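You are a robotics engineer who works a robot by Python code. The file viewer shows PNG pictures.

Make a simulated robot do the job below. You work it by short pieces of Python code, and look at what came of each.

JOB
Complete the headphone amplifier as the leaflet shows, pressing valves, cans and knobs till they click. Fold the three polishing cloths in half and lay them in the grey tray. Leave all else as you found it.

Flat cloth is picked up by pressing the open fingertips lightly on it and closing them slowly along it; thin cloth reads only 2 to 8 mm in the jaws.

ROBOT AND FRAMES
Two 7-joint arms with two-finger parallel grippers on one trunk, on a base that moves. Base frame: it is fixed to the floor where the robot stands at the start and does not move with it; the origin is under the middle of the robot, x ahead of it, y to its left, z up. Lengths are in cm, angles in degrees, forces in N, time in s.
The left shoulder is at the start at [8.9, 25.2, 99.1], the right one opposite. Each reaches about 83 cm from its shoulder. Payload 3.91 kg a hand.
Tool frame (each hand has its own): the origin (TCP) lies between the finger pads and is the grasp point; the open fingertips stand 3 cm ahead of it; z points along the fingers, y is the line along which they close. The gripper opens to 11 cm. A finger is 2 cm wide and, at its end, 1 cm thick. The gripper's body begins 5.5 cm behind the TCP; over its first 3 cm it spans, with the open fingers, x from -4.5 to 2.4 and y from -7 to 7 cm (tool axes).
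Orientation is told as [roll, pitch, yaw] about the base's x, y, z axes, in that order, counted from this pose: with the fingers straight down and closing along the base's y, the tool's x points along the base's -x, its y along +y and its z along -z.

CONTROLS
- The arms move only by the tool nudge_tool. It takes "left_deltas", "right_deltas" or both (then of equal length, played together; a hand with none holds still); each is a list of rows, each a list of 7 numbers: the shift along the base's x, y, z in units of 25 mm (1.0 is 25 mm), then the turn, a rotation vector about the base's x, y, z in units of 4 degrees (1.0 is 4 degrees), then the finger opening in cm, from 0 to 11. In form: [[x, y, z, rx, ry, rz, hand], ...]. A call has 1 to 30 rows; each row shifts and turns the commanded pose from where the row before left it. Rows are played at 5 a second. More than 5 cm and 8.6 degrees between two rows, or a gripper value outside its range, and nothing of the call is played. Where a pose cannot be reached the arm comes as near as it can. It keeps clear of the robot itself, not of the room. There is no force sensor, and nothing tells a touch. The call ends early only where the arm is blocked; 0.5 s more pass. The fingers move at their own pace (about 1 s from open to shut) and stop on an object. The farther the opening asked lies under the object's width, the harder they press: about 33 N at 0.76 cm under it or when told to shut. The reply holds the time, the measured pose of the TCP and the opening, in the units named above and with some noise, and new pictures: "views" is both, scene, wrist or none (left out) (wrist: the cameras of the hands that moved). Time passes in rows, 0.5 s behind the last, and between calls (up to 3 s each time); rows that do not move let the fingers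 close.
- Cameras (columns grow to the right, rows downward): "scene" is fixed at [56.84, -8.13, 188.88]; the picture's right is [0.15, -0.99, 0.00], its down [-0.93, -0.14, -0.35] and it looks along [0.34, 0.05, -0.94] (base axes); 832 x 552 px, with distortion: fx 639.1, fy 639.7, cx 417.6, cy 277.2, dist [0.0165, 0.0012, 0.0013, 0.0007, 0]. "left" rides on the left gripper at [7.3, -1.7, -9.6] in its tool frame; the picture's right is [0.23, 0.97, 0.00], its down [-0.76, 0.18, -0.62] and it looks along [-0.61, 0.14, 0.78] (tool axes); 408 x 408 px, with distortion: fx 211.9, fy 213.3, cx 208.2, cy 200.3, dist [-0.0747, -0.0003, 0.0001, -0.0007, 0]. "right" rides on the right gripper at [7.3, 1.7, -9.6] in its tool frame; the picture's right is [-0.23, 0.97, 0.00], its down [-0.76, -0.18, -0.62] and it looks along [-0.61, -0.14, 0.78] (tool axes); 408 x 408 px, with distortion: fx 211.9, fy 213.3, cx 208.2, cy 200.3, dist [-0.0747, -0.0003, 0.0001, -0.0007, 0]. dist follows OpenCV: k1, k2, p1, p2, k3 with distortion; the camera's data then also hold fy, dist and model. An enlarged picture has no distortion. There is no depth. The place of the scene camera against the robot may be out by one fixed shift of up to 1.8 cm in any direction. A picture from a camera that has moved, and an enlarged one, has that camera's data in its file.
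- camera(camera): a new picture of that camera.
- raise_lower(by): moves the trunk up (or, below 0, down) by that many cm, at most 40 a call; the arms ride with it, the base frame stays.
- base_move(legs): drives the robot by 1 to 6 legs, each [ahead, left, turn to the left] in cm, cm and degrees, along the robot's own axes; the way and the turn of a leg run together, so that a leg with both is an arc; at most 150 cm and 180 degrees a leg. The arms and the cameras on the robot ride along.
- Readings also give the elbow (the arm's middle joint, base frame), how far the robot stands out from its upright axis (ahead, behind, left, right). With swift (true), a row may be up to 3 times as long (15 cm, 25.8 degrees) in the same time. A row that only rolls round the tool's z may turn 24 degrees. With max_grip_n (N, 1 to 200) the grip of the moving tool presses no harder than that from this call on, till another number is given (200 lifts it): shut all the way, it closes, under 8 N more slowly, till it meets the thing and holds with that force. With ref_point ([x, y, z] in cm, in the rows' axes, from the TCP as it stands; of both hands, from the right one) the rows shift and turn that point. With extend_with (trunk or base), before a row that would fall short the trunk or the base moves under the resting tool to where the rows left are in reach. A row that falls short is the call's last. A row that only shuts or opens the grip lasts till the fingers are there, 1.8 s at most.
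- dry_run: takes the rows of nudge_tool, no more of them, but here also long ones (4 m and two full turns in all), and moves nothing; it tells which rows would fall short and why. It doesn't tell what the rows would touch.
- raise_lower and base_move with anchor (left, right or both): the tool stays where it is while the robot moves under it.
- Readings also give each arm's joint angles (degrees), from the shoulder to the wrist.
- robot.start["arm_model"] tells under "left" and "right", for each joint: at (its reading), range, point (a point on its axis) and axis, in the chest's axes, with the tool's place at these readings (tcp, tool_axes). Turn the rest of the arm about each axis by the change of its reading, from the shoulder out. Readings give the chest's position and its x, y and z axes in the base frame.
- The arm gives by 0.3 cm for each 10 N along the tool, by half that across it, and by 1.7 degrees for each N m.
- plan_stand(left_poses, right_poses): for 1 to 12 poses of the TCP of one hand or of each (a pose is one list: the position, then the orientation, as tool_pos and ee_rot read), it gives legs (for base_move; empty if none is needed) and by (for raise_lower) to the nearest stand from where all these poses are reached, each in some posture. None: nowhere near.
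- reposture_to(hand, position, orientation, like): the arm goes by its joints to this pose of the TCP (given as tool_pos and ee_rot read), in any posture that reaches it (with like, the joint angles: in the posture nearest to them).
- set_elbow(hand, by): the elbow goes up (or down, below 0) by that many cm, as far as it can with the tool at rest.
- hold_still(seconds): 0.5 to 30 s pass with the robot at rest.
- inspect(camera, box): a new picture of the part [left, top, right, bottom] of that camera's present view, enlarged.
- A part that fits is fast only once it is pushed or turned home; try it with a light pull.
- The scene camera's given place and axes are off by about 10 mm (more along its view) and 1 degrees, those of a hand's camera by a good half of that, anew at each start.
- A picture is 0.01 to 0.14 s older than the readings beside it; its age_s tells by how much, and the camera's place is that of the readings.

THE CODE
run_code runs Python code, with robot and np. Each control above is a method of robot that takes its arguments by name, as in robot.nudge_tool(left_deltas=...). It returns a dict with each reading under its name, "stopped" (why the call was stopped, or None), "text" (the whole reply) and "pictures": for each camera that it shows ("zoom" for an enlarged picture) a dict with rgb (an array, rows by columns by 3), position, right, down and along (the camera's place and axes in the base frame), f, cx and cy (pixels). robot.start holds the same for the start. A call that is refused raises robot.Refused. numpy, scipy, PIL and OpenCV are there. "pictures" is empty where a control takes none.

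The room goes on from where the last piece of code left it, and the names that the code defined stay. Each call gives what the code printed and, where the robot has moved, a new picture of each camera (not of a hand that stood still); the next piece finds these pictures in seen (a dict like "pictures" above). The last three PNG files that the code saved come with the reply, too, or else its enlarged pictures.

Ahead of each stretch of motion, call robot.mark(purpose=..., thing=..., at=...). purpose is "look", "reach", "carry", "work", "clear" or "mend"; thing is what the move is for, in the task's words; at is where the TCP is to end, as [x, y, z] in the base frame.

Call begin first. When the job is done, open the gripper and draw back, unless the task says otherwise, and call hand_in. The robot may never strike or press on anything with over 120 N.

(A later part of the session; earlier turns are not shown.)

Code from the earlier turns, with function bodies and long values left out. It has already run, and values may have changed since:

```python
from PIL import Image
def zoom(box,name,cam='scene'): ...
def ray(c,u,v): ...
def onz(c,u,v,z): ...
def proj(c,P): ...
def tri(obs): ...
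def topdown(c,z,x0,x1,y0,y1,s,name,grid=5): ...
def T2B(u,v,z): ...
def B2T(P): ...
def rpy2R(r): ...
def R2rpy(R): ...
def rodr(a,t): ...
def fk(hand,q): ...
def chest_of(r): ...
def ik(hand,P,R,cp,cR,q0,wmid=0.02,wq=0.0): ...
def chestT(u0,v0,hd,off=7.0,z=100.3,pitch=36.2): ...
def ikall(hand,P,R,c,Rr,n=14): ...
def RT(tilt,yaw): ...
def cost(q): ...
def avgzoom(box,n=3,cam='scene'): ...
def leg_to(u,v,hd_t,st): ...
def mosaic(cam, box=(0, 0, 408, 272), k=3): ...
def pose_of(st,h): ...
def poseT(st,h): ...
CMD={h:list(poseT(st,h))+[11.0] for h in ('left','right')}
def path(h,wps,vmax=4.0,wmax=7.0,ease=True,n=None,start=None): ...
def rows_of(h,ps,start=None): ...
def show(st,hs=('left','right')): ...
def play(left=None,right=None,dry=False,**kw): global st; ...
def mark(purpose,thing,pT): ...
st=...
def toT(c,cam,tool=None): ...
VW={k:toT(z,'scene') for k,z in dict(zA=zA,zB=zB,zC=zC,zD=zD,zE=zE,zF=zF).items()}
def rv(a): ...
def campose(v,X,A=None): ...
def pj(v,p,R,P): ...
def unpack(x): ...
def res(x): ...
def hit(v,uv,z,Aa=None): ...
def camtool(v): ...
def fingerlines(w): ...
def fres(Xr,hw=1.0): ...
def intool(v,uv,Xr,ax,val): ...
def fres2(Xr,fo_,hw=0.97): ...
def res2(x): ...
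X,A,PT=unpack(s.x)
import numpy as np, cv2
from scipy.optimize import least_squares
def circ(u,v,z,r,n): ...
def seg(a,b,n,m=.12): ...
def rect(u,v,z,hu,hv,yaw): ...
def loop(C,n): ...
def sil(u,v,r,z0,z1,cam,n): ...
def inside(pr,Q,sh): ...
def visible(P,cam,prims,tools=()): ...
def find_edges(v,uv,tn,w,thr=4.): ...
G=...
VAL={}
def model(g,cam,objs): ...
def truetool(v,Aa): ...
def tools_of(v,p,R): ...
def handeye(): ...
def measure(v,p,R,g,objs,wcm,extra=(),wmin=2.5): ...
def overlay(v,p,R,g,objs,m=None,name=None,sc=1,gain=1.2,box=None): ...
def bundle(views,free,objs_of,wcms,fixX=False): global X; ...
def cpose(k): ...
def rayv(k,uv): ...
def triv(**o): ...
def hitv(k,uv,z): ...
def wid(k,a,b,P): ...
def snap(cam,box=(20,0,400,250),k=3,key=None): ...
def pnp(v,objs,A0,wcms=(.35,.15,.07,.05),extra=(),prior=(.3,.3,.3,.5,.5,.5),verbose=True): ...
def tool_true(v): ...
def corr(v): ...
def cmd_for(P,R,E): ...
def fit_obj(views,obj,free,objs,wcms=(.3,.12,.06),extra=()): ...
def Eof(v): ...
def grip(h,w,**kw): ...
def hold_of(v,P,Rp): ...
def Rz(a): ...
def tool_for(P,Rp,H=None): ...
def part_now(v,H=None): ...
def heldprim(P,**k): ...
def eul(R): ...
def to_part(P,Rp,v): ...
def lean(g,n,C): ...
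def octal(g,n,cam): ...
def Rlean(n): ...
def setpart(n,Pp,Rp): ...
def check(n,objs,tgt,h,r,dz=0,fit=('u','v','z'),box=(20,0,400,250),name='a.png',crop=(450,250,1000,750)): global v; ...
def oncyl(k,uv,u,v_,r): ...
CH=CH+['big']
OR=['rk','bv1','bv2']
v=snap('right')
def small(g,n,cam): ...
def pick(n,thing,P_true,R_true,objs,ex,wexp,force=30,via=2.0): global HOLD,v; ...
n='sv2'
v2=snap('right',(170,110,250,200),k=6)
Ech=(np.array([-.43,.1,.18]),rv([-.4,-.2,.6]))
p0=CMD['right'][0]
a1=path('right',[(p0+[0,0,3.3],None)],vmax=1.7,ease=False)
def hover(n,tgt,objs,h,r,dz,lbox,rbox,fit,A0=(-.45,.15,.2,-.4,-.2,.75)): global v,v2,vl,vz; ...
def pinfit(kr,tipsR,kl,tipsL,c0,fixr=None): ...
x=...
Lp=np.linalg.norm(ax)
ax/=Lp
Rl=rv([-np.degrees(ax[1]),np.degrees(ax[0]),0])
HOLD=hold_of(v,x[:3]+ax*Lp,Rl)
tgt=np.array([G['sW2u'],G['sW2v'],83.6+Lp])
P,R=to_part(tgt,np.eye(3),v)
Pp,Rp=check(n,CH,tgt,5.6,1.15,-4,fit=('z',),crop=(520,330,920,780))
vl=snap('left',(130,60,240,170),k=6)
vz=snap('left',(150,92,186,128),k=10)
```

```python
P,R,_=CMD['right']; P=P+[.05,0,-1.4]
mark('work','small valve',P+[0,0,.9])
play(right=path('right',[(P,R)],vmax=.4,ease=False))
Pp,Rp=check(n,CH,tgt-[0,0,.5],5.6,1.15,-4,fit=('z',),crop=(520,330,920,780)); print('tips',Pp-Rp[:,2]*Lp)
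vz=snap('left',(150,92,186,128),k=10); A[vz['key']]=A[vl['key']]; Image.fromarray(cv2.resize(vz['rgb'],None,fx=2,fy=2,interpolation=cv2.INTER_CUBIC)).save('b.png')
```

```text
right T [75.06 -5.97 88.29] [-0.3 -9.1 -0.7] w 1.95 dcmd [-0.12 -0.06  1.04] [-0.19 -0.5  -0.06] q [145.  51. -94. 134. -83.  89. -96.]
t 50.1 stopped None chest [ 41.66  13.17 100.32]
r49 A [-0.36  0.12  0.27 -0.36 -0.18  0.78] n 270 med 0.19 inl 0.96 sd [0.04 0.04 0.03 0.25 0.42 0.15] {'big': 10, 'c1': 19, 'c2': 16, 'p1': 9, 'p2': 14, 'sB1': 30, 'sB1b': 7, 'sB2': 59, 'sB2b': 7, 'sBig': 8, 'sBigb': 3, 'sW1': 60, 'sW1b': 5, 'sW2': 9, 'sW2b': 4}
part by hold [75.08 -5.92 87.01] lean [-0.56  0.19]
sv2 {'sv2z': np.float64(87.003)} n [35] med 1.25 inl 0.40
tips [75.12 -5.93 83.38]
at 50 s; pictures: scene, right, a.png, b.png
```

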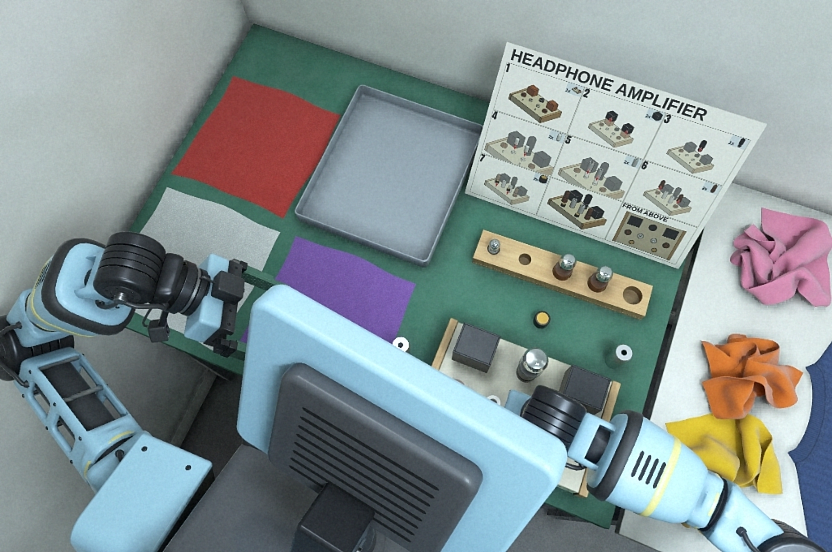

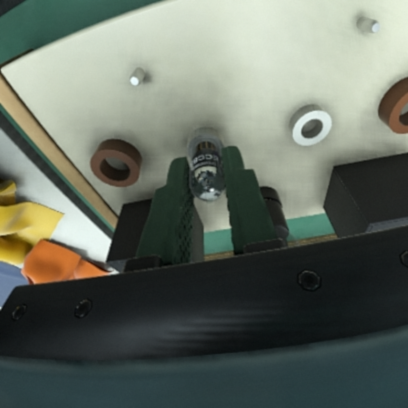

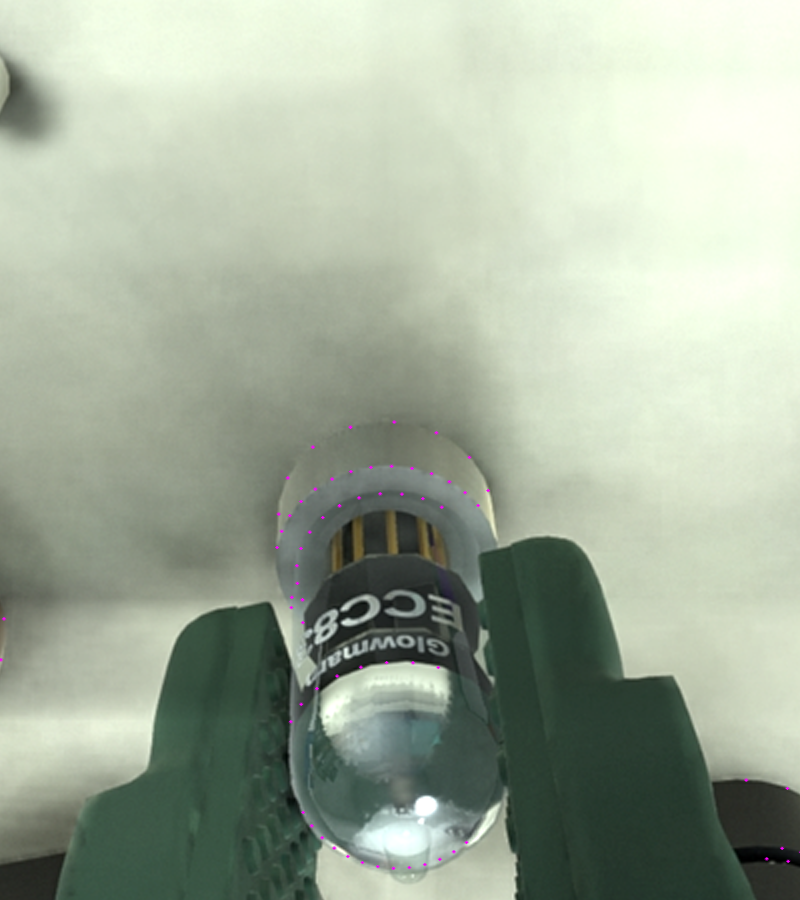

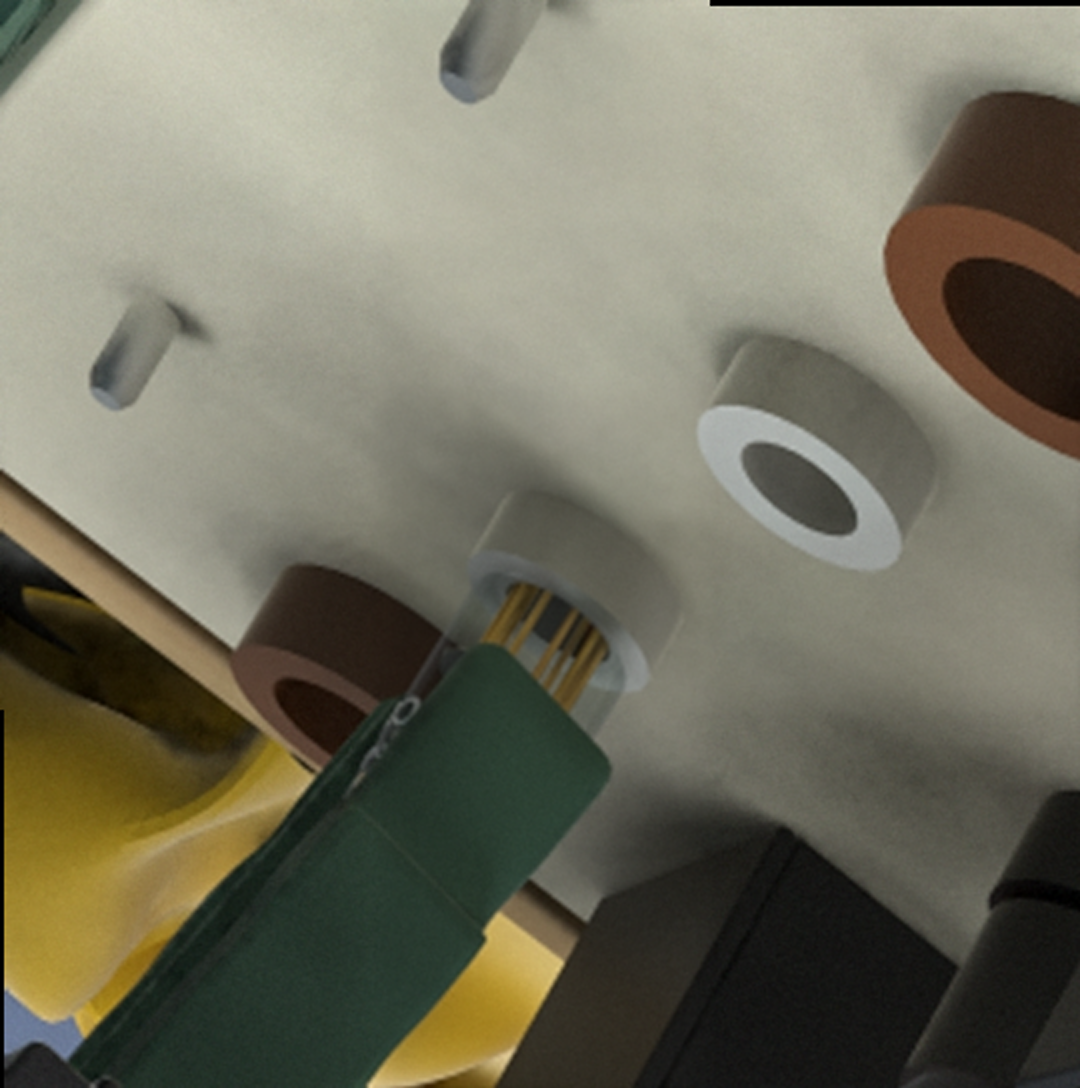

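```python
def pull(thing,amt=.25,free=-.05):
    P,R,_=CMD['right']; z1=poseT(st,'right')[0][2]; P=np.array([P[0],P[1],z1-free+amt])
    mark('work',thing+', light pull',P)
    play(right=path('right',[(P,R)],vmax=.8,ease=False)); dz=poseT(st,'right')[0][2]-z1; print('rose by',round(dz,2)); return dz<.12
def letgo(thing,w,to,amt=.25):
    p0,R0c,_=CMD['right']; mark('clear',thing,to); play(right=[[p0-[0,0,amt],R0c,w]]); return p0-[0,0,amt]
if pull('small valve'):
    G.update(sv2u=G['sW2u'],sv2v=G['sW2v'],sv2a=.01,sv2b=.01); CH=CH+['sv2']
    p0=letgo('small valve',3.6,CMD['right'][0]+[0,0,8])
    n='sv1'; Erk=(np.array([-.8,.08,.33]),rv([-.2,0,.7]))
    P,R=cmd_for([G[n+'u']-.3,G[n+'v'],87.8],RT(8,0),Erk)
    mark('reach','second small valve',[G[n+'u'],G[n+'v'],84.2])
    play(right=path('right',[(p0+[0,0,3.5],None),(np.array([76,-4.5,96]),None),(np.array([79,-1,98.5]),R),(np.array([88,4,98]),R),(P+[-3,-1,5],R,3.8),(P+[-.3,0,1.5],R),(P,R,3.8)]))
    v=snap('right'); pnp(v,OR+['knob2','sv1'],[-.8,.2,.34,-.08,.04,.8]); print(tool_true(v)[0],R2rpy(tool_true(v)[1]))
    overlay(v,*cpose(v['key']),G,OR+['sv1'],name='a.png')
    vl=snap('left',(130,60,240,170),k=6); pnp(vl,CH,A['l12'],prior=(.05,.05,.05,.1,.1,.1)); fit_obj([vl['key']],'sv2',['sv2u','sv2z'],CH,wcms=(.1,.06)); overlay(vl,*cpose(vl['key']),G,CH,name='b.png')
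```

```text
right T [75.11 -5.98 88.3 ] [-0.2 -8.4 -0.7] w 1.95 dcmd [-0.07 -0.07 -0.29] [-0.09  0.2  -0.04] q [146.  51. -95. 134. -82.  88. -96.]
t 50.8 stopped None chest [ 41.81  13.15 100.31]
rose by 0.01
right T [75.24 -5.95 88.33] [-0.  -8.6 -0.7] w 3.56 dcmd [ 0.06 -0.04 -0.01] [ 0.11 -0.01 -0.01] q [146.  51. -95. 134. -82.  88. -97.]
t 51.5 stopped None chest [ 41.78  13.16 100.34]
right T [102.48   9.68  87.41] [ 0.3 -8.1 -0.9] w 3.76 dcmd [-0.04 -0.11 -0.06] [ 0.1  -0.1  -0.16] q [ 136.    3.  -97.   49.  -84.   86. -133.]
t 54.5 stopped None chest [ 41.77  13.16 100.35]
r51 A [-0.8   0.21  0.33 -0.08  0.18  0.76] n 166 med 0.32 inl 0.84 sd [0.09 0.08 0.13 0.7  0.62 0.36] {'bv1': 66, 'bv2': 1, 'knob2s': 4, 'rk': 37, 'sv1': 32}
[101.71   9.89  87.76] [ 0.09 -8.33 -0.2 ]
l52 A [ 0.4  -0.11  0.03  0.18 -0.2   0.04] n 557 med 0.33 inl 0.84 sd [0.17 0.15 0.18 0.18 0.29 0.2 ] {'big': 58, 'c1': 59, 'c2': 48, 'p1': 12, 'p2': 10, 'sB1': 58, 'sB1b': 7, 'sB2': 43, 'sB2b': 5, 'sBig': 10, 'sBigb': 3, 'sW1': 60, 'sW1b': 5, 'sW2': 33, 'sW2b': 7, 'sv2': 48}
sv2 {'sv2u': np.float64(75.129), 'sv2z': np.float64(86.99)} n [79] med 0.51 inl 0.70
at 55 s; pictures: scene, right, a.png, b.png
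```

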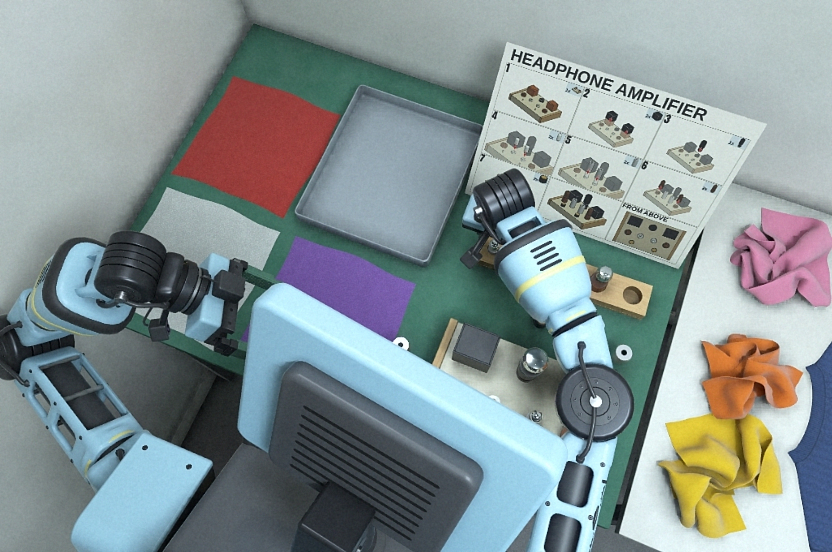

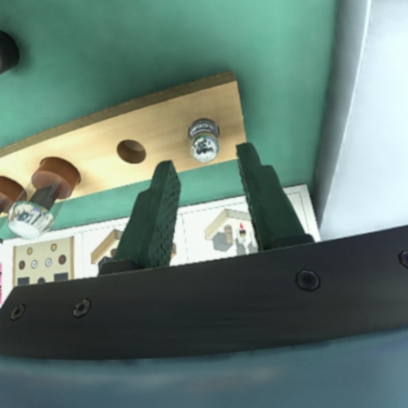

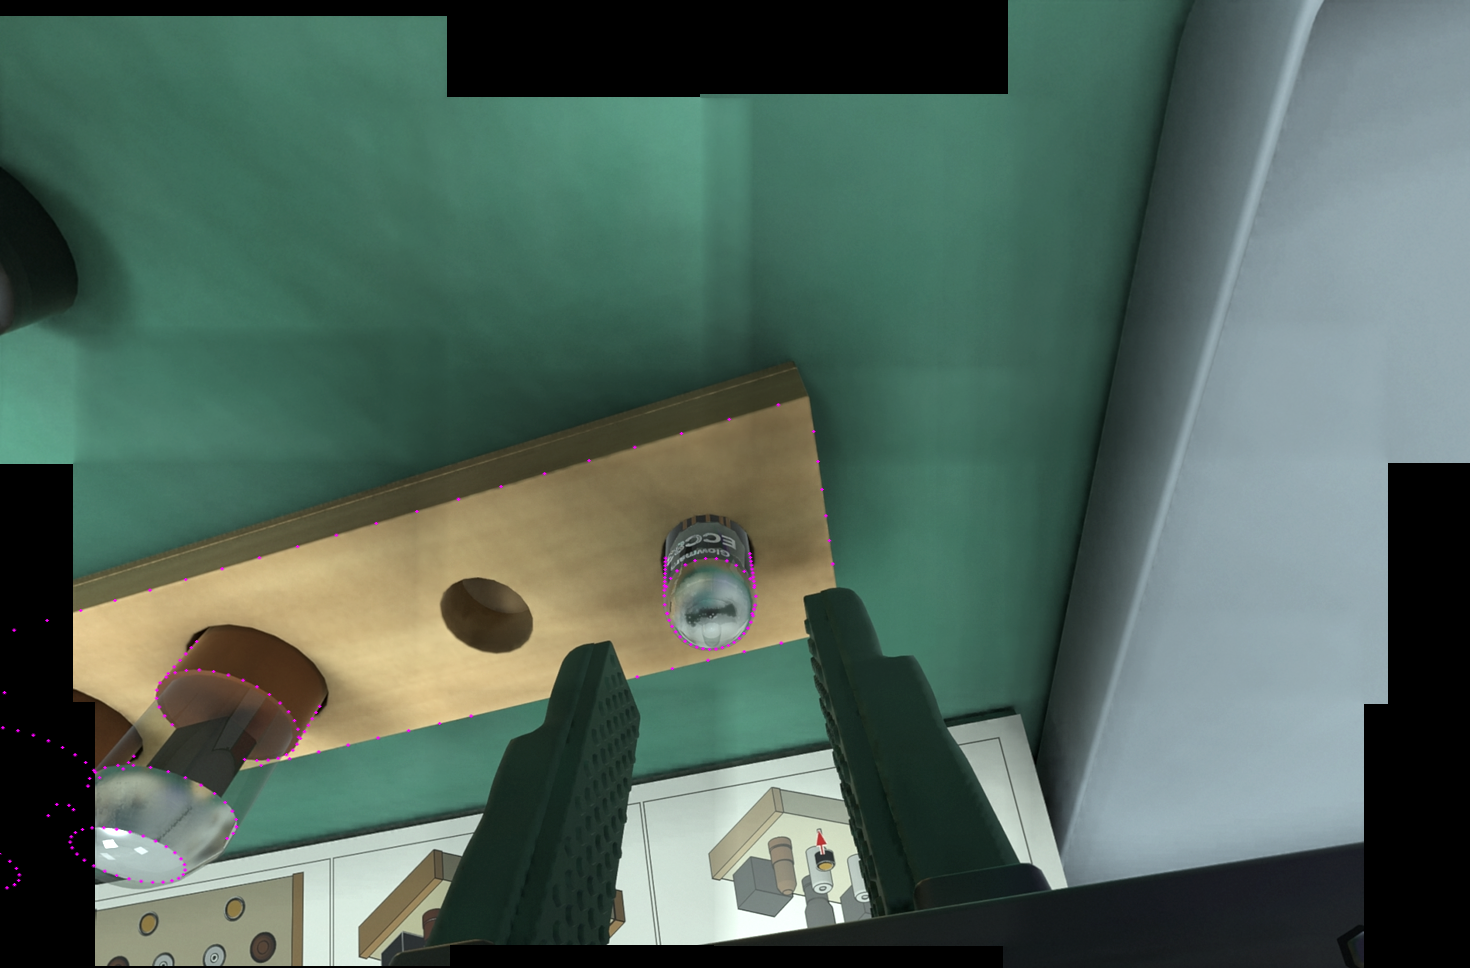

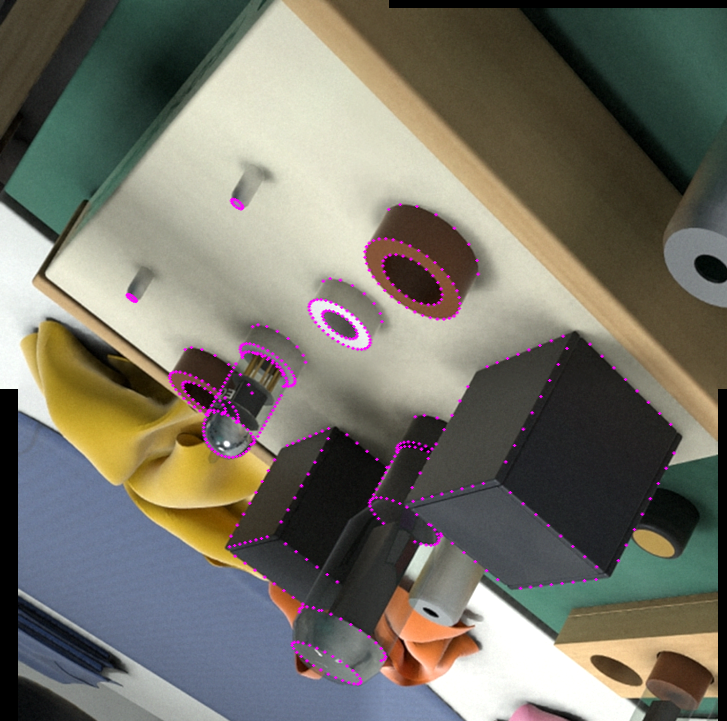

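```python
ok=pick(n,'second small valve',[G[n+'u']-.3,G[n+'v']-.04,84.2],RT(8,0),OR,heldprim([G[n+'u'],G[n+'v'],80],h=4.2,r=1.15),2.0)
print(ok,G[n+'u'],G[n+'v']); fit_obj([v['key']],n,[n+'u',n+'v'],OR+[n],wcms=(.12,.06))
if ok:
    HOLD=hold_of(v,[G[n+'u'],G[n+'v'],G[n+'z']],Rlean(n)); print(HOLD[0])
    Ech=(np.array([-.38,-.08,.15]),rv([-.4,-.2,.6]))
    tgt=np.array([G['sW1u'],G['sW1v'],88.9]); P,R=cmd_for(*tool_for(tgt,np.eye(3)),Ech); p0=CMD['right'][0]
    mark('carry','second small valve',P-[0,0,1.9])
    a1=path('right',[(p0+[0,0,3.3],None)],vmax=1.7,ease=False)
    play(right=a1+path('right',[(p0+[-1,-.3,6.5],None),(np.array([96,8,94]),R),(np.array([88,6,96.5]),R),(np.array([79.5,4,96.3]),R),(P+[.4,.6,2.6],R),(P,R)],start=a1[-1],vmax=3.8))
    hover(n,tgt,CH,5.6,1.15,-4.1,[0,0,-3],(165,95,245,205),None); print(tgt)
```

```text
right T [102.56   9.67  83.89] [ 0.1 -7.8 -0.4] w 1.95 dcmd [ 0.03 -0.05 -0.02] [-0.01 -0.13  0.13] q [ 133.    3.  -98.   50.  -85.   84. -133.]
t 56.0 stopped None chest [ 41.77  13.16 100.34]
r53 A [-0.8   0.23  0.38 -0.01  0.24  0.83] n 59 med 0.19 inl 0.92 sd [0.11 0.11 0.21 1.2  0.97 0.62] {'bv1': 27, 'rk': 27}
tool [101.78   9.88  84.27]
True 102.02276104430287 9.862416618675304
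sv1 {'sv1u': np.float64(102.022), 'sv1v': np.float64(9.899)} n [21] med 0.36 inl 0.76
[-0.02  0.02  1.66]
right T [75.31  0.96 90.32] [ 0.3 -7.7 -0.3] w 1.95 dcmd [-0.04 -0.06 -0.07] [-0.03  0.02  0.  ] q [148.  38. -93. 128. -78.  87. -90.]
t 59.0 stopped None chest [ 41.8   13.16 100.28]
r54 A [-0.41 -0.04  0.22 -0.33 -0.43  0.8 ] n 382 med 0.34 inl 0.84 sd [0.05 0.04 0.03 0.22 0.43 0.14] {'big': 13, 'c1': 24, 'c2': 33, 'p1': 11, 'p2': 14, 'sB1': 58, 'sB1b': 7, 'sB2': 59, 'sB2b': 8, 'sBig': 1, 'sW1': 18, 'sW1b': 7, 'sW2': 19, 'sW2b': 6, 'sv2': 42}
by hold [75.2   0.9  88.92] [-0.61  0.12]
l55 A [ 0.4  -0.11  0.02  0.18 -0.22  0.05] n 458 med 0.32 inl 0.84 sd [0.2  0.15 0.18 0.19 0.31 0.24] {'big': 57, 'c1': 56, 'c2': 25, 'p1': 12, 'p2': 12, 'sB1': 58, 'sB1b': 8, 'sB2': 41, 'sB2b': 5, 'sBig': 10, 'sBigb': 3, 'sW1': 43, 'sW1b': 6, 'sW2': 18, 'sW2b': 4, 'sv2': 27}
[75.21  0.96 88.9 ]
at 59 s; pictures: scene, right, a.png, b.png
```

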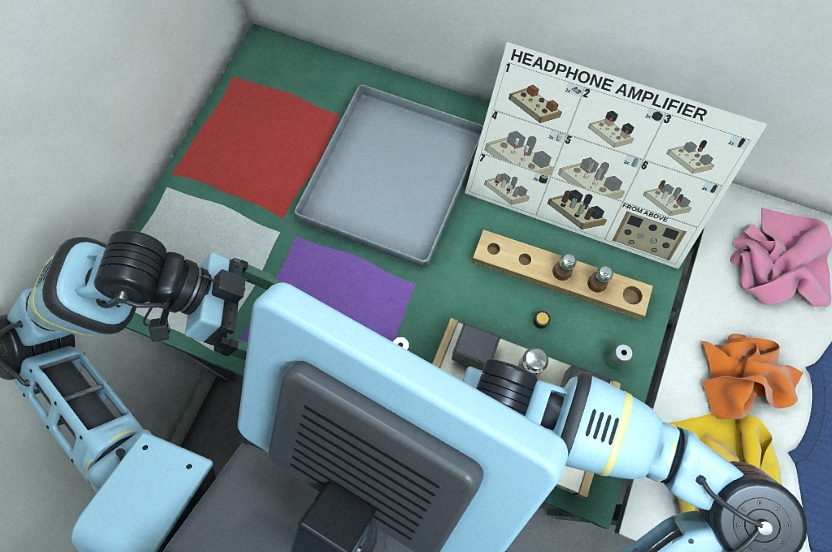

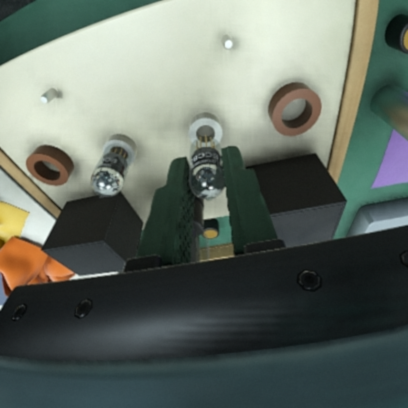

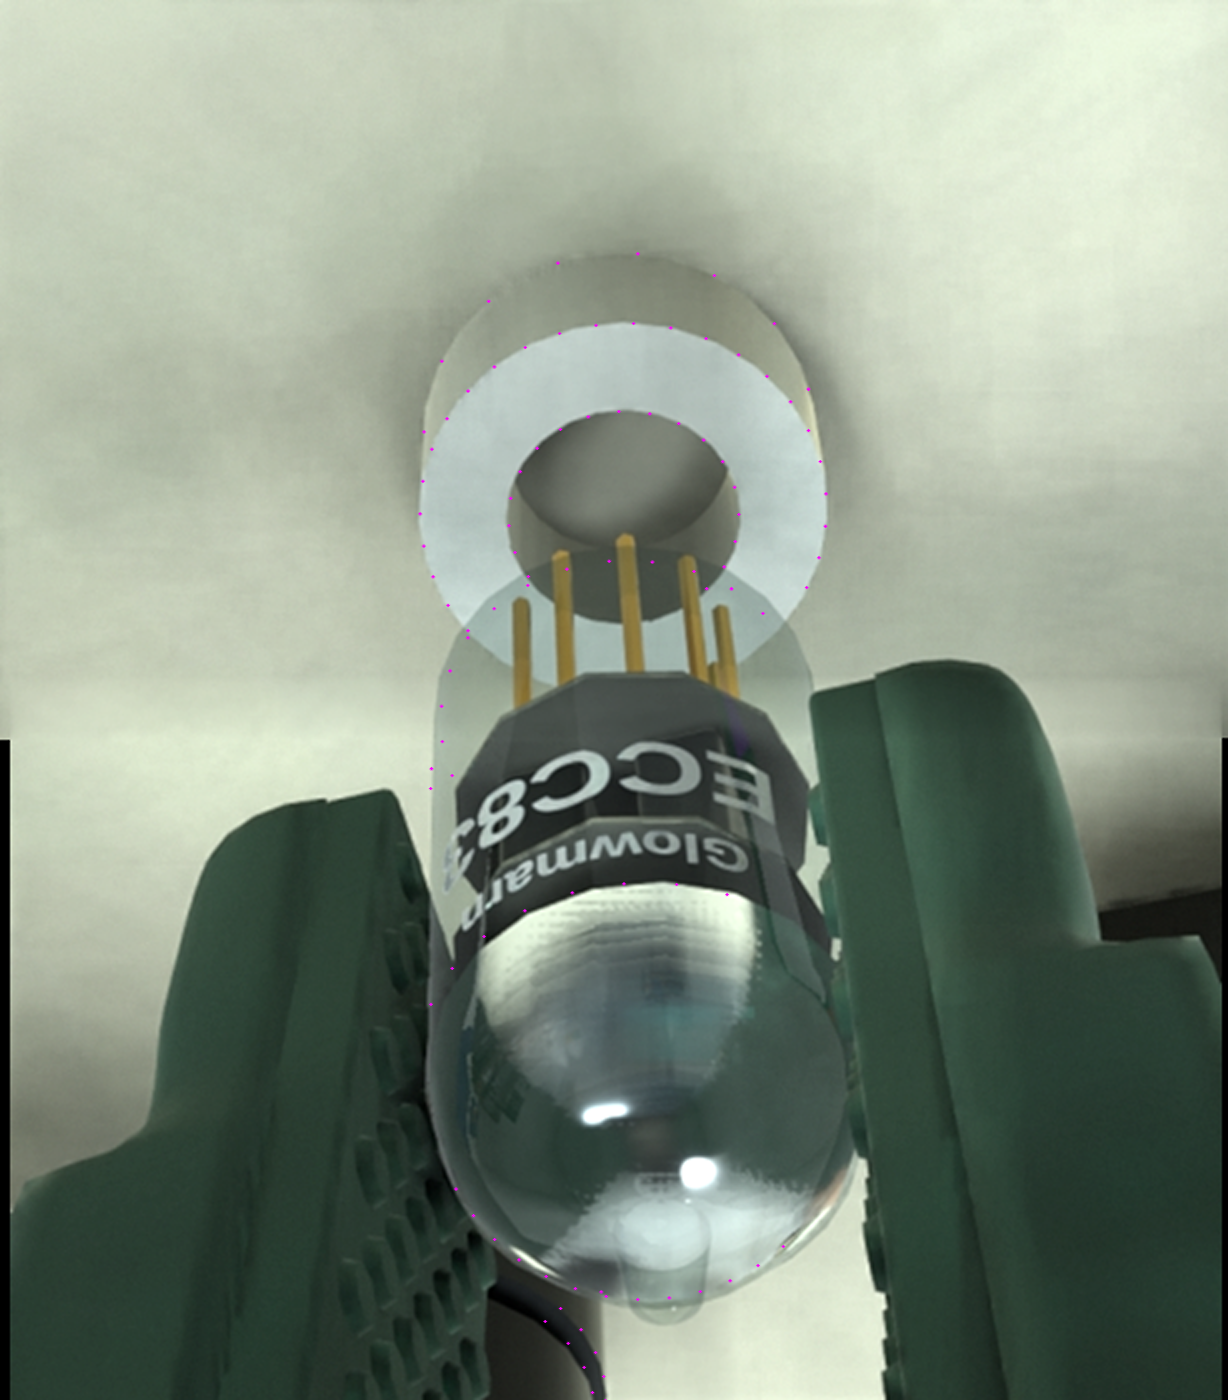

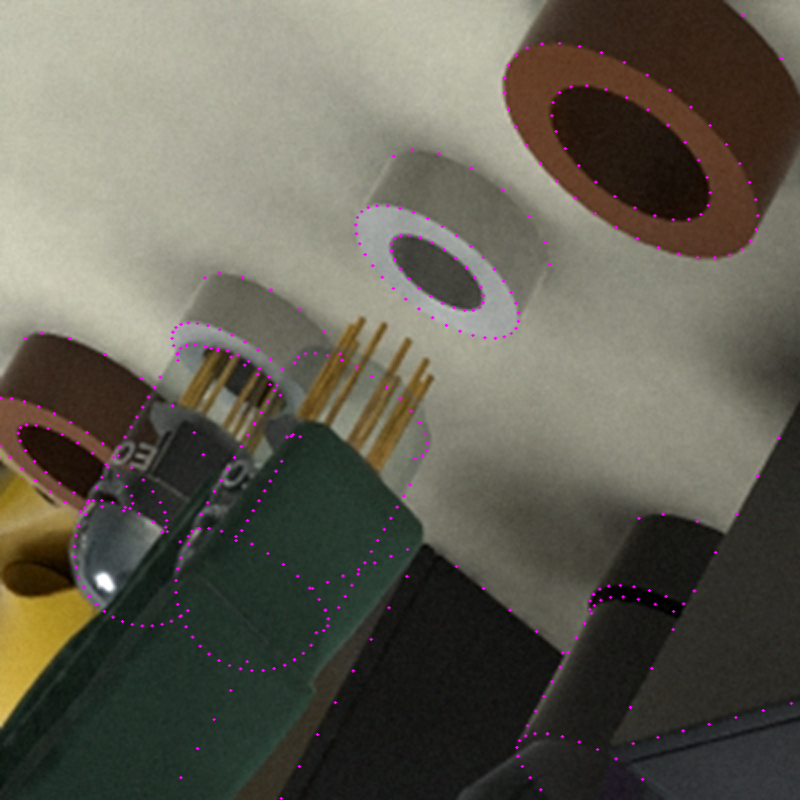

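```python
x=pinfit(v2['key'],[(521,604),(561,556),(626,540),(687,561),(721,610)],vz['key'],[(361,320),(384,326),(408,341),(426,361),(431,378)],[75.2,.93,85.3])
ax=np.array([G[n+'u']-.02,G[n+'v'],G[n+'z']])-x[:3]; Lp=np.linalg.norm(ax); ax/=Lp
Rl=rv([-np.degrees(ax[1]),np.degrees(ax[0]),0]); HOLD=hold_of(v,x[:3]+ax*Lp,Rl); print(HOLD[0],np.degrees(ax[:2]),Lp)
assert np.abs(x[:2]-[G['sW1u'],G['sW1v']]).max()<.25 and abs(Lp-3.63)<.1
tgt=np.array([G['sW1u']+.02,G['sW1v'],83.6+Lp]); P,R=to_part(tgt,np.eye(3),v)
mark('work','second small valve',P-[0,0,.3])
play(right=path('right',[(P+[0,0,.9],R),(P,R)],vmax=.7))
Pp,Rp=check(n,CH,tgt,5.6,1.15,-4,fit=None,crop=(520,330,920,780),name='c.png'); tips=Pp-Rp[:,2]*Lp; print('tips',tips)
err=np.array([G['sW1u'],G['sW1v']])-tips[:2]
if np.linalg.norm(err)<.06:
    P=P+[err[0],err[1],-1.3]; play(right=path('right',[(P,R)],vmax=.45,ease=False))
    Pp,Rp=check(n,CH,tgt-[0,0,.3],5.6,1.15,-4,fit=('z',),crop=(520,330,920,780))
    if G[n+'z']<87.08: held=pull('second small valve')
```

```text
[ 75.21   0.9   85.22   0.59 163.51  36.53] [-0.12 -0.01 -0.1   0.34 -0.24  0.01  0.36  0.21  0.31  0.6   0.08 -0.46 -0.4  -0.68  0.08 -0.18 -0.04 -0.24 -0.73 -0.83 -1.74]
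[0.   0.02 1.66] [-0.43 -0.01] 3.701482141586214
right T [75.37  1.03 88.93] [ 0.1 -7.1 -0.2] w 1.95 dcmd [-0.05 -0.05  0.15] [-0.23  0.19  0.07] q [146.  37. -94. 128. -80.  87. -89.]
t 60.2 stopped None chest [ 41.73  13.17 100.29]
r58 A [-0.4  -0.03  0.25 -0.31 -0.31  0.81] n 364 med 0.30 inl 0.85 sd [0.05 0.03 0.03 0.2  0.49 0.13] {'big': 15, 'c1': 22, 'c2': 24, 'p1': 13, 'p2': 14, 'sB1': 58, 'sB1b': 6, 'sB2': 59, 'sB2b': 8, 'sBig': 7, 'sW1': 15, 'sW1b': 6, 'sW2': 20, 'sW2b': 7, 'sv2': 35}
part by hold [75.22  0.97 87.55] lean [0.32 0.15]
tips [75.2   0.97 83.85]
right T [75.32  0.99 88.39] [ 0.3 -7.5 -0.3] w 1.95 dcmd [-0.1  -0.08  0.91] [-0.03 -0.21 -0.  ] q [145.  38. -94. 129. -81.  86. -89.]
t 61.1 stopped None chest [ 41.68  13.18 100.3 ]
r59 A [-0.39 -0.02  0.24 -0.35 -0.24  0.81] n 339 med 0.32 inl 0.83 sd [0.04 0.03 0.03 0.22 0.48 0.14] {'big': 11, 'c1': 14, 'c2': 17, 'p1': 11, 'p2': 12, 'sB1': 58, 'sB1b': 6, 'sB2': 56, 'sB2b': 8, 'sBig': 7, 'sBigb': 1, 'sW1': 8, 'sW1b': 6, 'sW2': 20, 'sW2b': 7, 'sv2': 38}
part by hold [75.2   0.96 87.02] lean [-0.02 -0.  ]
sv1 {'sv1z': np.float64(87.046)} n [34] med 1.10 inl 0.47
right T [75.36  1.   88.4 ] [ 0.1 -7.  -0.2] w 1.95 dcmd [-0.06 -0.07 -0.29] [-0.23  0.29  0.07] q [145.  37. -94. 128. -80.  87. -89.]
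t 61.8 stopped None chest [ 41.8   13.15 100.27]
rose by 0.01
at 62 s; pictures: scene, right, c.png, a.png
```

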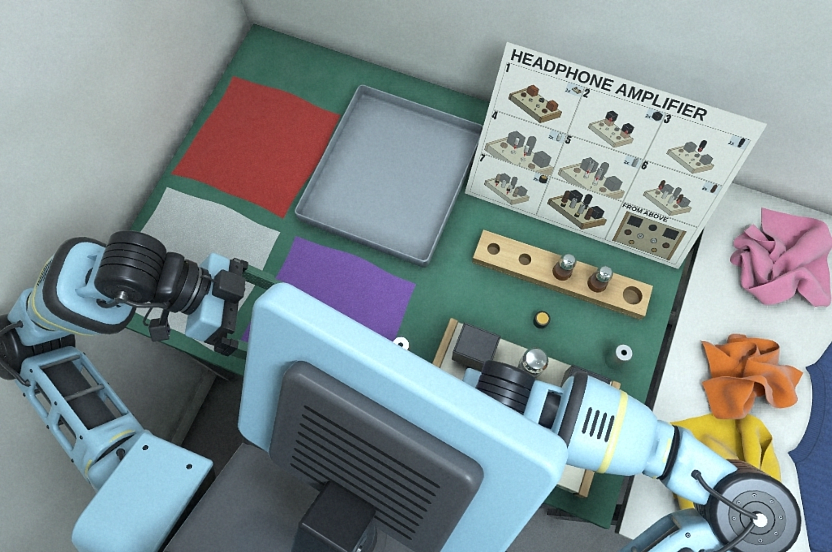

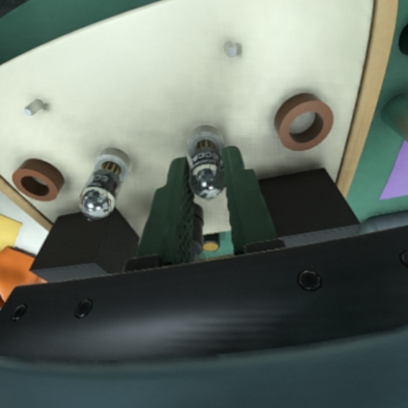

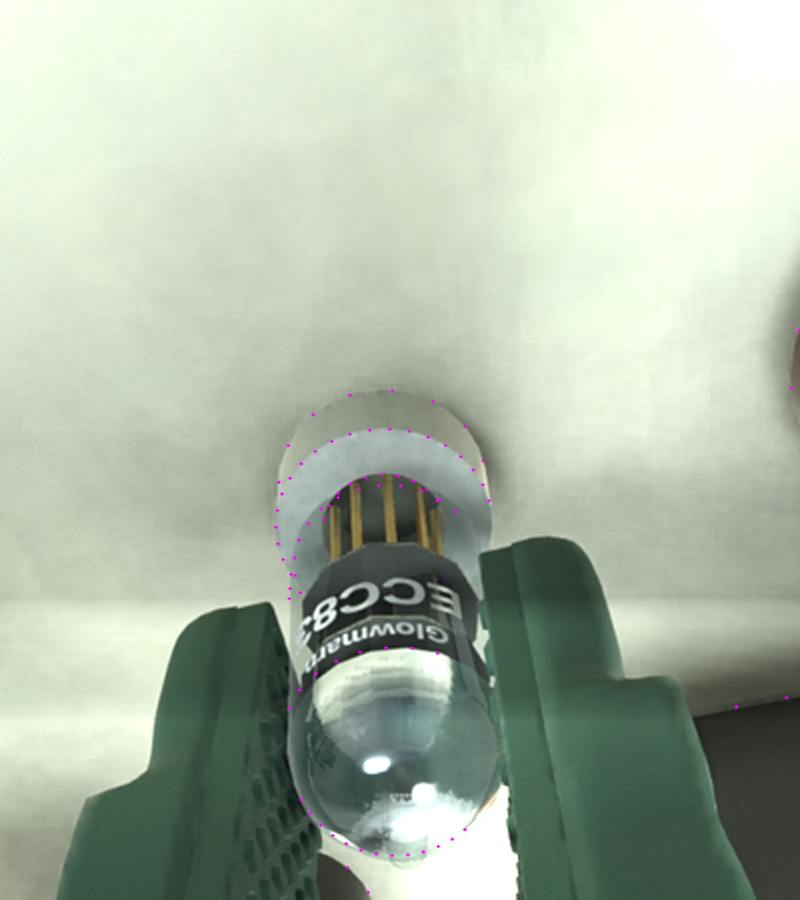

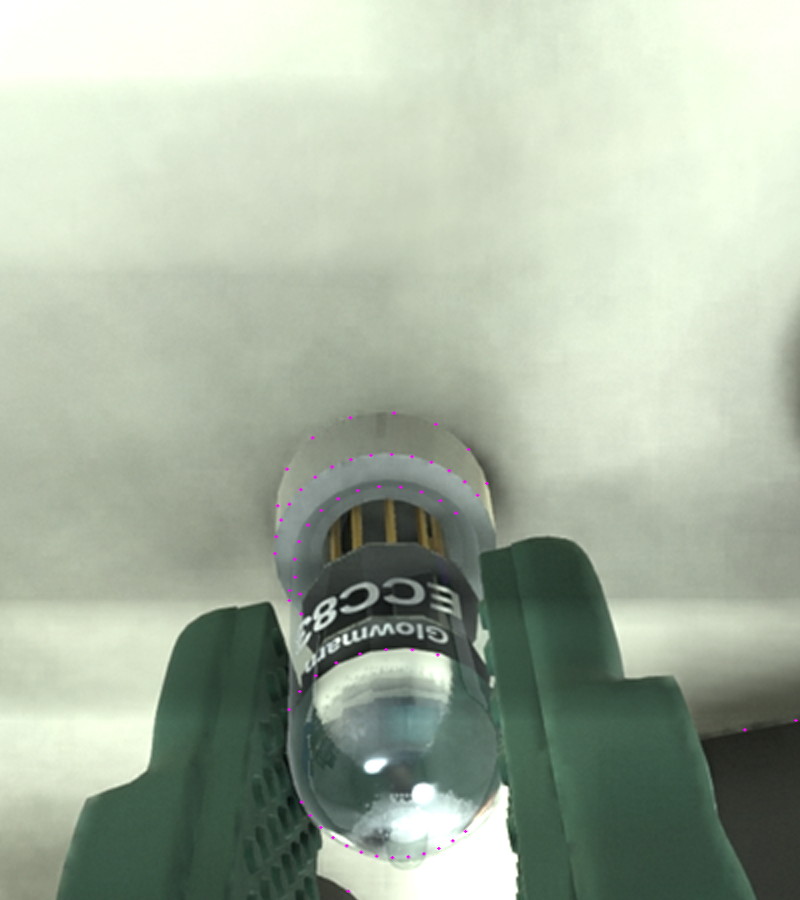

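```python
assert held
G.update(sv1u=G['sW1u'],sv1v=G['sW1v'],sv1z=87.0,sv1a=.01,sv1b=.01,sv2u=G['sW2u'],sv2z=87.0); CH=CH+['sv1']
def canm(g,n,cam):
    u,v,z=g[n+'u'],g[n+'v'],g[n+'z']; h=g['canh']
    C=[circ(u,v,z+h,g['canr'],32),circ(u,v,z+h,g['canri'],20),circ(u,v,z,g['canR'],32)]+sil(u,v,g['canR'],z,z+h-.3,cam,14)
    return lean(g,n,C),[dict(u=u,v=v,r=g['canR']-.05,z0=z,z1=z+h-.25),dict(u=u,v=v,r=g['canr']-.06,z0=z,z1=z+h-.04)]
for a_,b_ in (('K1','can1'),('K2','can2')): VAL[a_]=canm; G.update({a_+'u':G[b_+'u'],a_+'v':G[b_+'v'],a_+'z':G['z0'],a_+'a':.01,a_+'b':.01})
fit_obj(['tC','r1','l1','r22','l0'],'K1',['K1u','K1v','canR'],['K1'],wcms=(.12,.06))
p0=letgo('second small valve',3.6,CMD['right'][0]+[0,0,8])
n='K2'; Ec=(np.array([-.6,.4,.28]),rv([-.3,0,.7]))
P,R=cmd_for([G[n+'u']-.15,G[n+'v'],88.5],RT(5,0),Ec)
mark('reach','can',[G[n+'u'],G[n+'v'],84.6])
play(right=path('right',[(p0+[0,0,3.5],None),(np.array([75.8,-1.5,96.5]),None),(np.array([79,-6.5,98.2]),R,4.2),(np.array([86,-13.5,96.5]),R,4.8),(P+[-.5,.5,2],R),(P,R,4.8)]))
v=snap('right'); pnp(v,['c2','rk','bv1','bv2','knob2',n],[-.6,.5,.3,-.1,0,.8]); print(tool_true(v)[0],R2rpy(tool_true(v)[1]))
overlay(v,*cpose(v['key']),G,['c2','rk','bv1','bv2','knob2',n],name='a.png')
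vl=snap('left',(130,60,240,170),k=6); pnp(vl,CH,A['l12'],prior=(.05,.05,.05,.1,.1,.1)); overlay(vl,*cpose(vl['key']),G,CH+[n],name='b.png')
```

```text
K1 {'K1u': np.float64(78.483), 'K1v': np.float64(18.439), 'canR': np.float64(1.502)} n [88, 84, 83, 70, 93] med 0.18 inl 0.97
right T [75.43  0.98 88.46] [ 0.4 -7.5 -0.2] w 3.56 dcmd [ 0.   -0.09  0.02] [ 0.07 -0.21  0.11] q [147.  38. -95. 129. -80.  86. -89.]
t 62.6 stopped None chest [ 41.78  13.15 100.27]
right T [ 91.24 -16.83  88.17] [ 0.2 -5.1 -0.6] w 4.75 dcmd [ 0.03 -0.06 -0.05] [-0.1  -0.1   0.12] q [ 140.   52.  -96.   97.  -84.   91. -135.]
t 65.2 stopped None chest [ 41.77  13.15 100.32]
r60 A [-0.66  0.53  0.42 -0.44 -0.11  0.59] n 199 med 0.47 inl 0.78 sd [0.04 0.03 0.09 0.26 0.32 0.17] {'K2': 65, 'bv1': 33, 'c2': 14, 'knob2': 24, 'knob2s': 4, 'rk': 16}
[ 90.64 -16.3   88.6 ] [-0.39 -5.56 -0.04]
l61 A [ 0.38 -0.12  0.02  0.18 -0.22  0.05] n 595 med 0.42 inl 0.78 sd [0.17 0.15 0.18 0.18 0.29 0.2 ] {'big': 57, 'c1': 59, 'c2': 51, 'p1': 12, 'p2': 11, 'sB1': 58, 'sB1b': 7, 'sB2': 40, 'sB2b': 5, 'sBig': 11, 'sBigb': 3, 'sW1': 31, 'sW1b': 6, 'sW2': 23, 'sW2b': 5, 'sv1': 44, 'sv2': 43}
at 65 s; pictures: scene, right, a.png, b.png
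```

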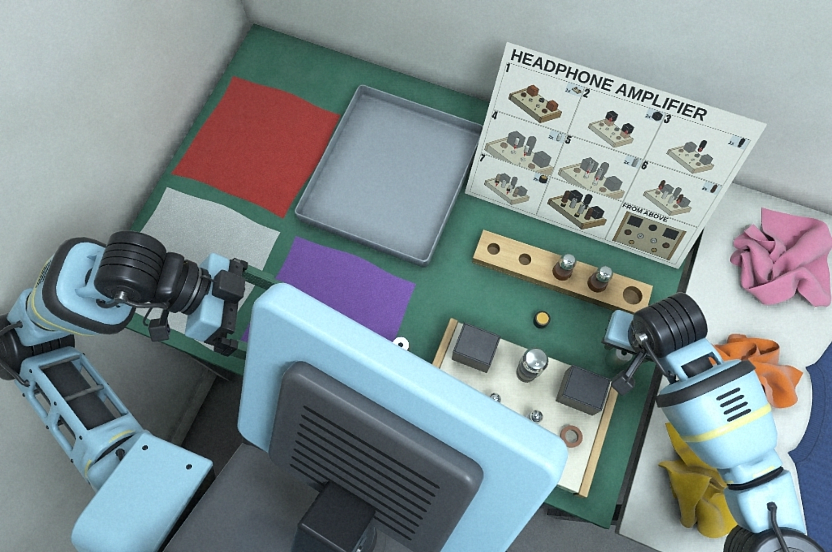

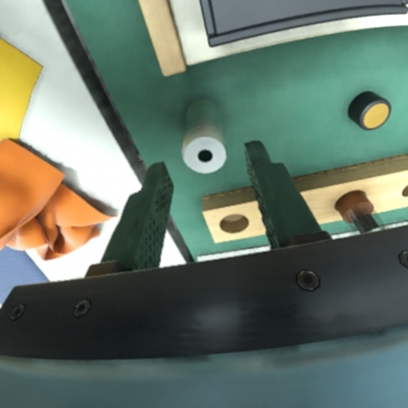

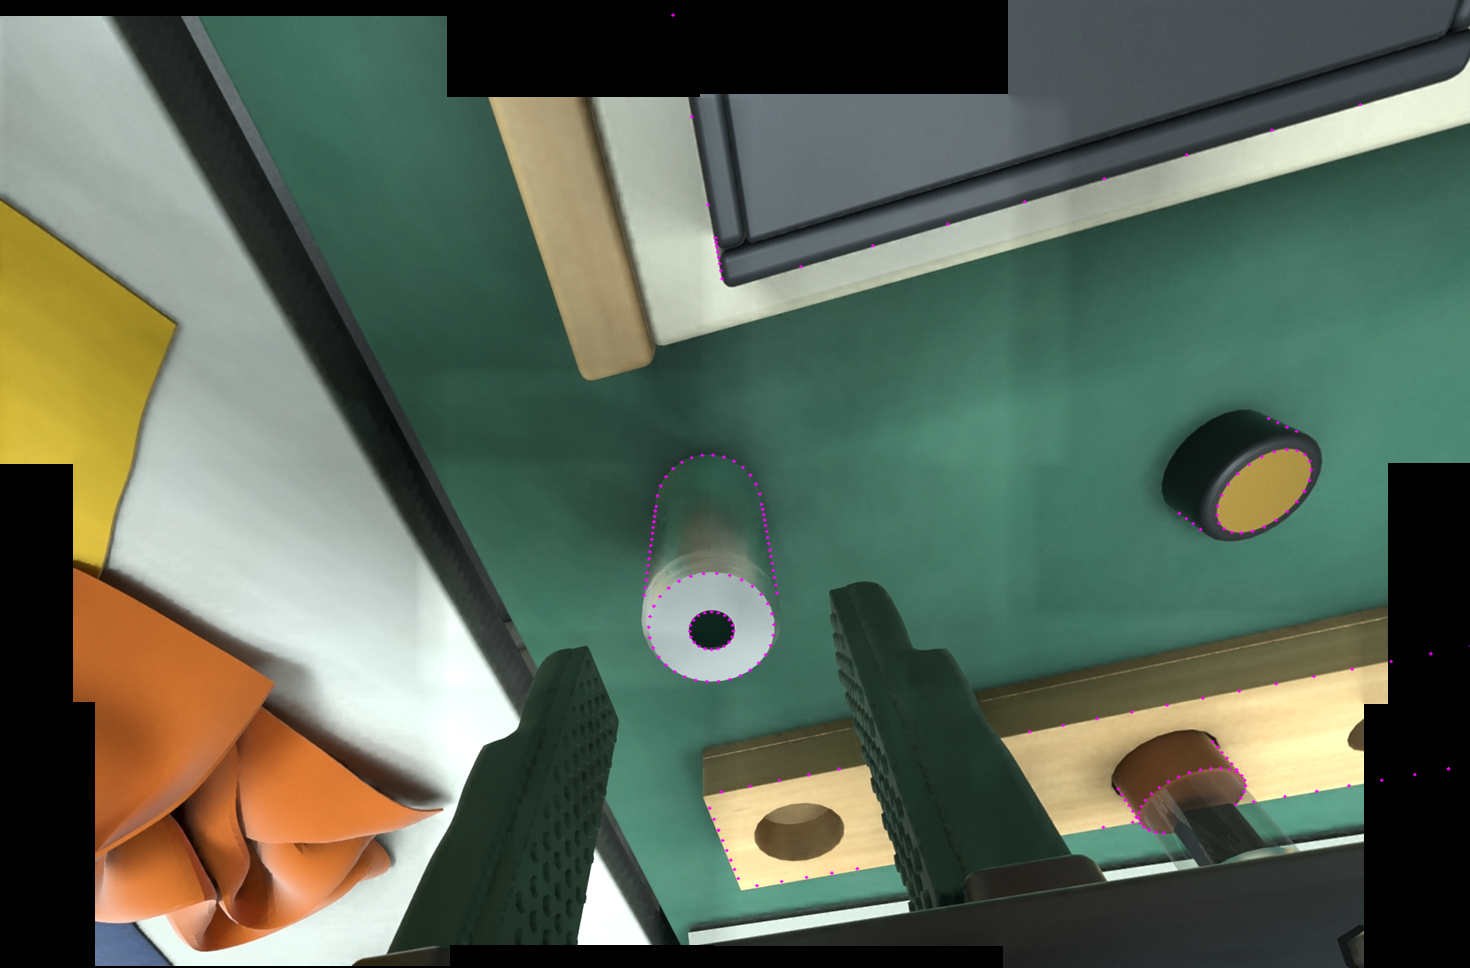

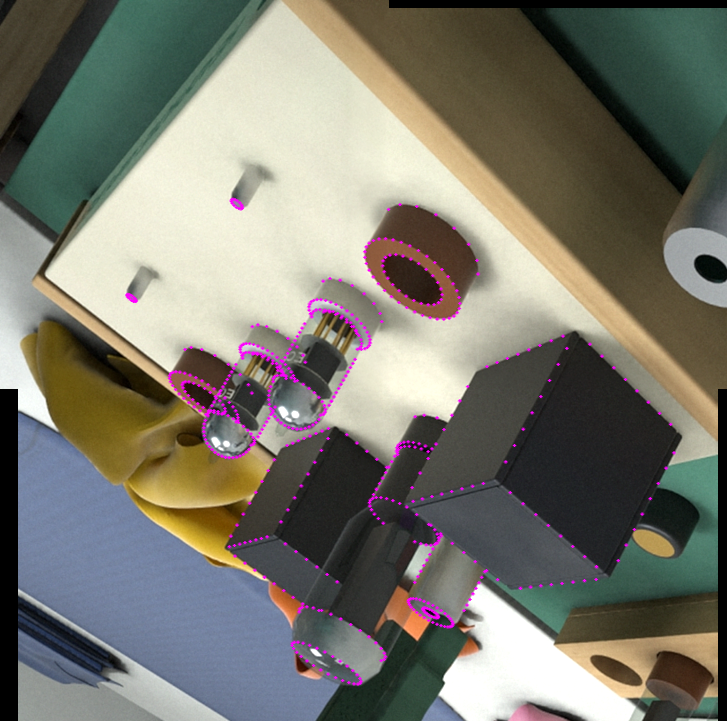

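```python
pnp(v,['rk','bv1','bv2','knob2',n],[-.62,.5,.35,-.15,0,.8],wcms=(.12,.06),extra=model(G,np.zeros(3),['c2'])[3][:1],prior=(.2,.2,.2,.2,.2,.2)); print(tool_true(v)[0],R2rpy(tool_true(v)[1]))
ok=pick(n,'can',[G[n+'u']-.12,G[n+'v']-.03,84.3],RT(5,0),['rk','bv1','bv2','knob2'],heldprim([G[n+'u'],G[n+'v'],78.3],h=6.5,r=1.6)+model(G,np.zeros(3),['c2'])[3][:1],2.95)
print(ok,G[n+'u'],G[n+'v']); fit_obj([v['key']],n,[n+'u',n+'v'],[n],wcms=(.12,.06))
if ok:
    HOLD=hold_of(v,[G[n+'u'],G[n+'v'],G[n+'z']],Rlean(n)); print(HOLD[0])
    Ech=(np.array([-.38,0.02,.12]),rv([-.4,-.2,.6]))
    tgt=np.array([G['sW2u'],G['sW2v'],89.3]); P,R=cmd_for(*tool_for(tgt,np.eye(3)),Ech); p0=CMD['right'][0]
    mark('carry','can',P-[0,0,6.2])
    play(right=path('right',[(p0+[0,0,4],None),(p0+[-.7,.2,9.5],None),(p0+[-3.5,1.5,12.5],R),(np.array([80,-11,96.6]),R),(P+[.6,-.8,1],R),(P,R)],vmax=3.8))
    hover(n,tgt,CH,6.4,1.6,0,[0,0,0],(160,70,255,225),None); print(tgt)
    fit_obj([v['key'],v2['key'],vl['key'],vz['key']],n,[n+k for k in 'uvzab'],CH+[n],wcms=(.12,.06,.05))
```

```text
r60 A [-0.59  0.49  0.35 -0.11  0.12  0.69] n 182 med 0.23 inl 0.97 sd [0.06 0.05 0.1  0.35 0.31 0.22] {'K2': 79, 'bv1': 35, 'knob2': 24, 'knob2s': 4, 'rk': 34}
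[ 90.71 -16.34  88.53] [-0.07 -5.33  0.02]
right T [ 91.1  -16.93  83.97] [ 0.5 -4.7 -0.6] w 2.9 dcmd [-0.05 -0.11 -0.02] [ 0.13 -0.04  0.16] q [ 136.   53.  -97.   98.  -87.   86. -134.]
t 66.7 stopped None chest [ 41.78  13.15 100.32]
r62 A [-0.62  0.52  0.43 -0.07  0.11  0.76] n 27 med 0.14 inl 0.96 sd [0.43 0.4  0.47 1.02 1.33 1.29] {'knob2': 12, 'knob2s': 3, 'rk': 11}
tool [ 90.55 -16.41  84.41]
True 90.7676910843676 -16.36587952488546
K2 {'K2u': np.float64(90.774), 'K2v': np.float64(-16.378)} n [75] med 0.34 inl 0.99
[ 0.31 -0.    6.09]
right T [75.31 -6.16 95.2 ] [ 0.7 -4.6 -0.5] w 2.9 dcmd [-0.   -0.16 -0.07] [0.01 0.22 0.05] q [ 151.   50.  -88.  126.  -69.   95. -102.]
t 69.0 stopped None chest [ 41.79  13.14 100.3 ]
r63 A [-0.34  0.07  0.12 -0.37 -0.2   0.79] n 427 med 0.35 inl 0.82 sd [0.1  0.07 0.05 0.31 0.51 0.15] {'big': 0, 'c1': 62, 'c2': 13, 'p1': 14, 'p2': 14, 'sB1': 57, 'sB1b': 7, 'sB2': 58, 'sB2b': 8, 'sW1': 23, 'sW1b': 4, 'sW2': 20, 'sW2b': 4, 'sv1': 39, 'sv2': 27}
by hold [75.24 -6.08 89.26] [-0.21  0.07]
l64 A [ 0.39 -0.11  0.02  0.17 -0.22  0.06] n 588 med 0.41 inl 0.79 sd [0.18 0.15 0.17 0.18 0.3  0.2 ] {'big': 57, 'c1': 58, 'c2': 44, 'p1': 13, 'p2': 11, 'sB1': 58, 'sB1b': 7, 'sB2': 41, 'sB2b': 6, 'sBig': 10, 'sBigb': 3, 'sW1': 32, 'sW1b': 6, 'sW2': 25, 'sW2b': 5, 'sv1': 43, 'sv2': 45}
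[75.15 -5.95 89.3 ]
K2 {'K2u': np.float64(75.209), 'K2v': np.float64(-6.05), 'K2z': np.float64(89.312), 'K2a': np.float64(-0.265), 'K2b': np.float64(0.144)} n [76, 73, 58, 53] med 0.45 inl 0.80
at 69 s; pictures: scene, right, a.png, b.png
```

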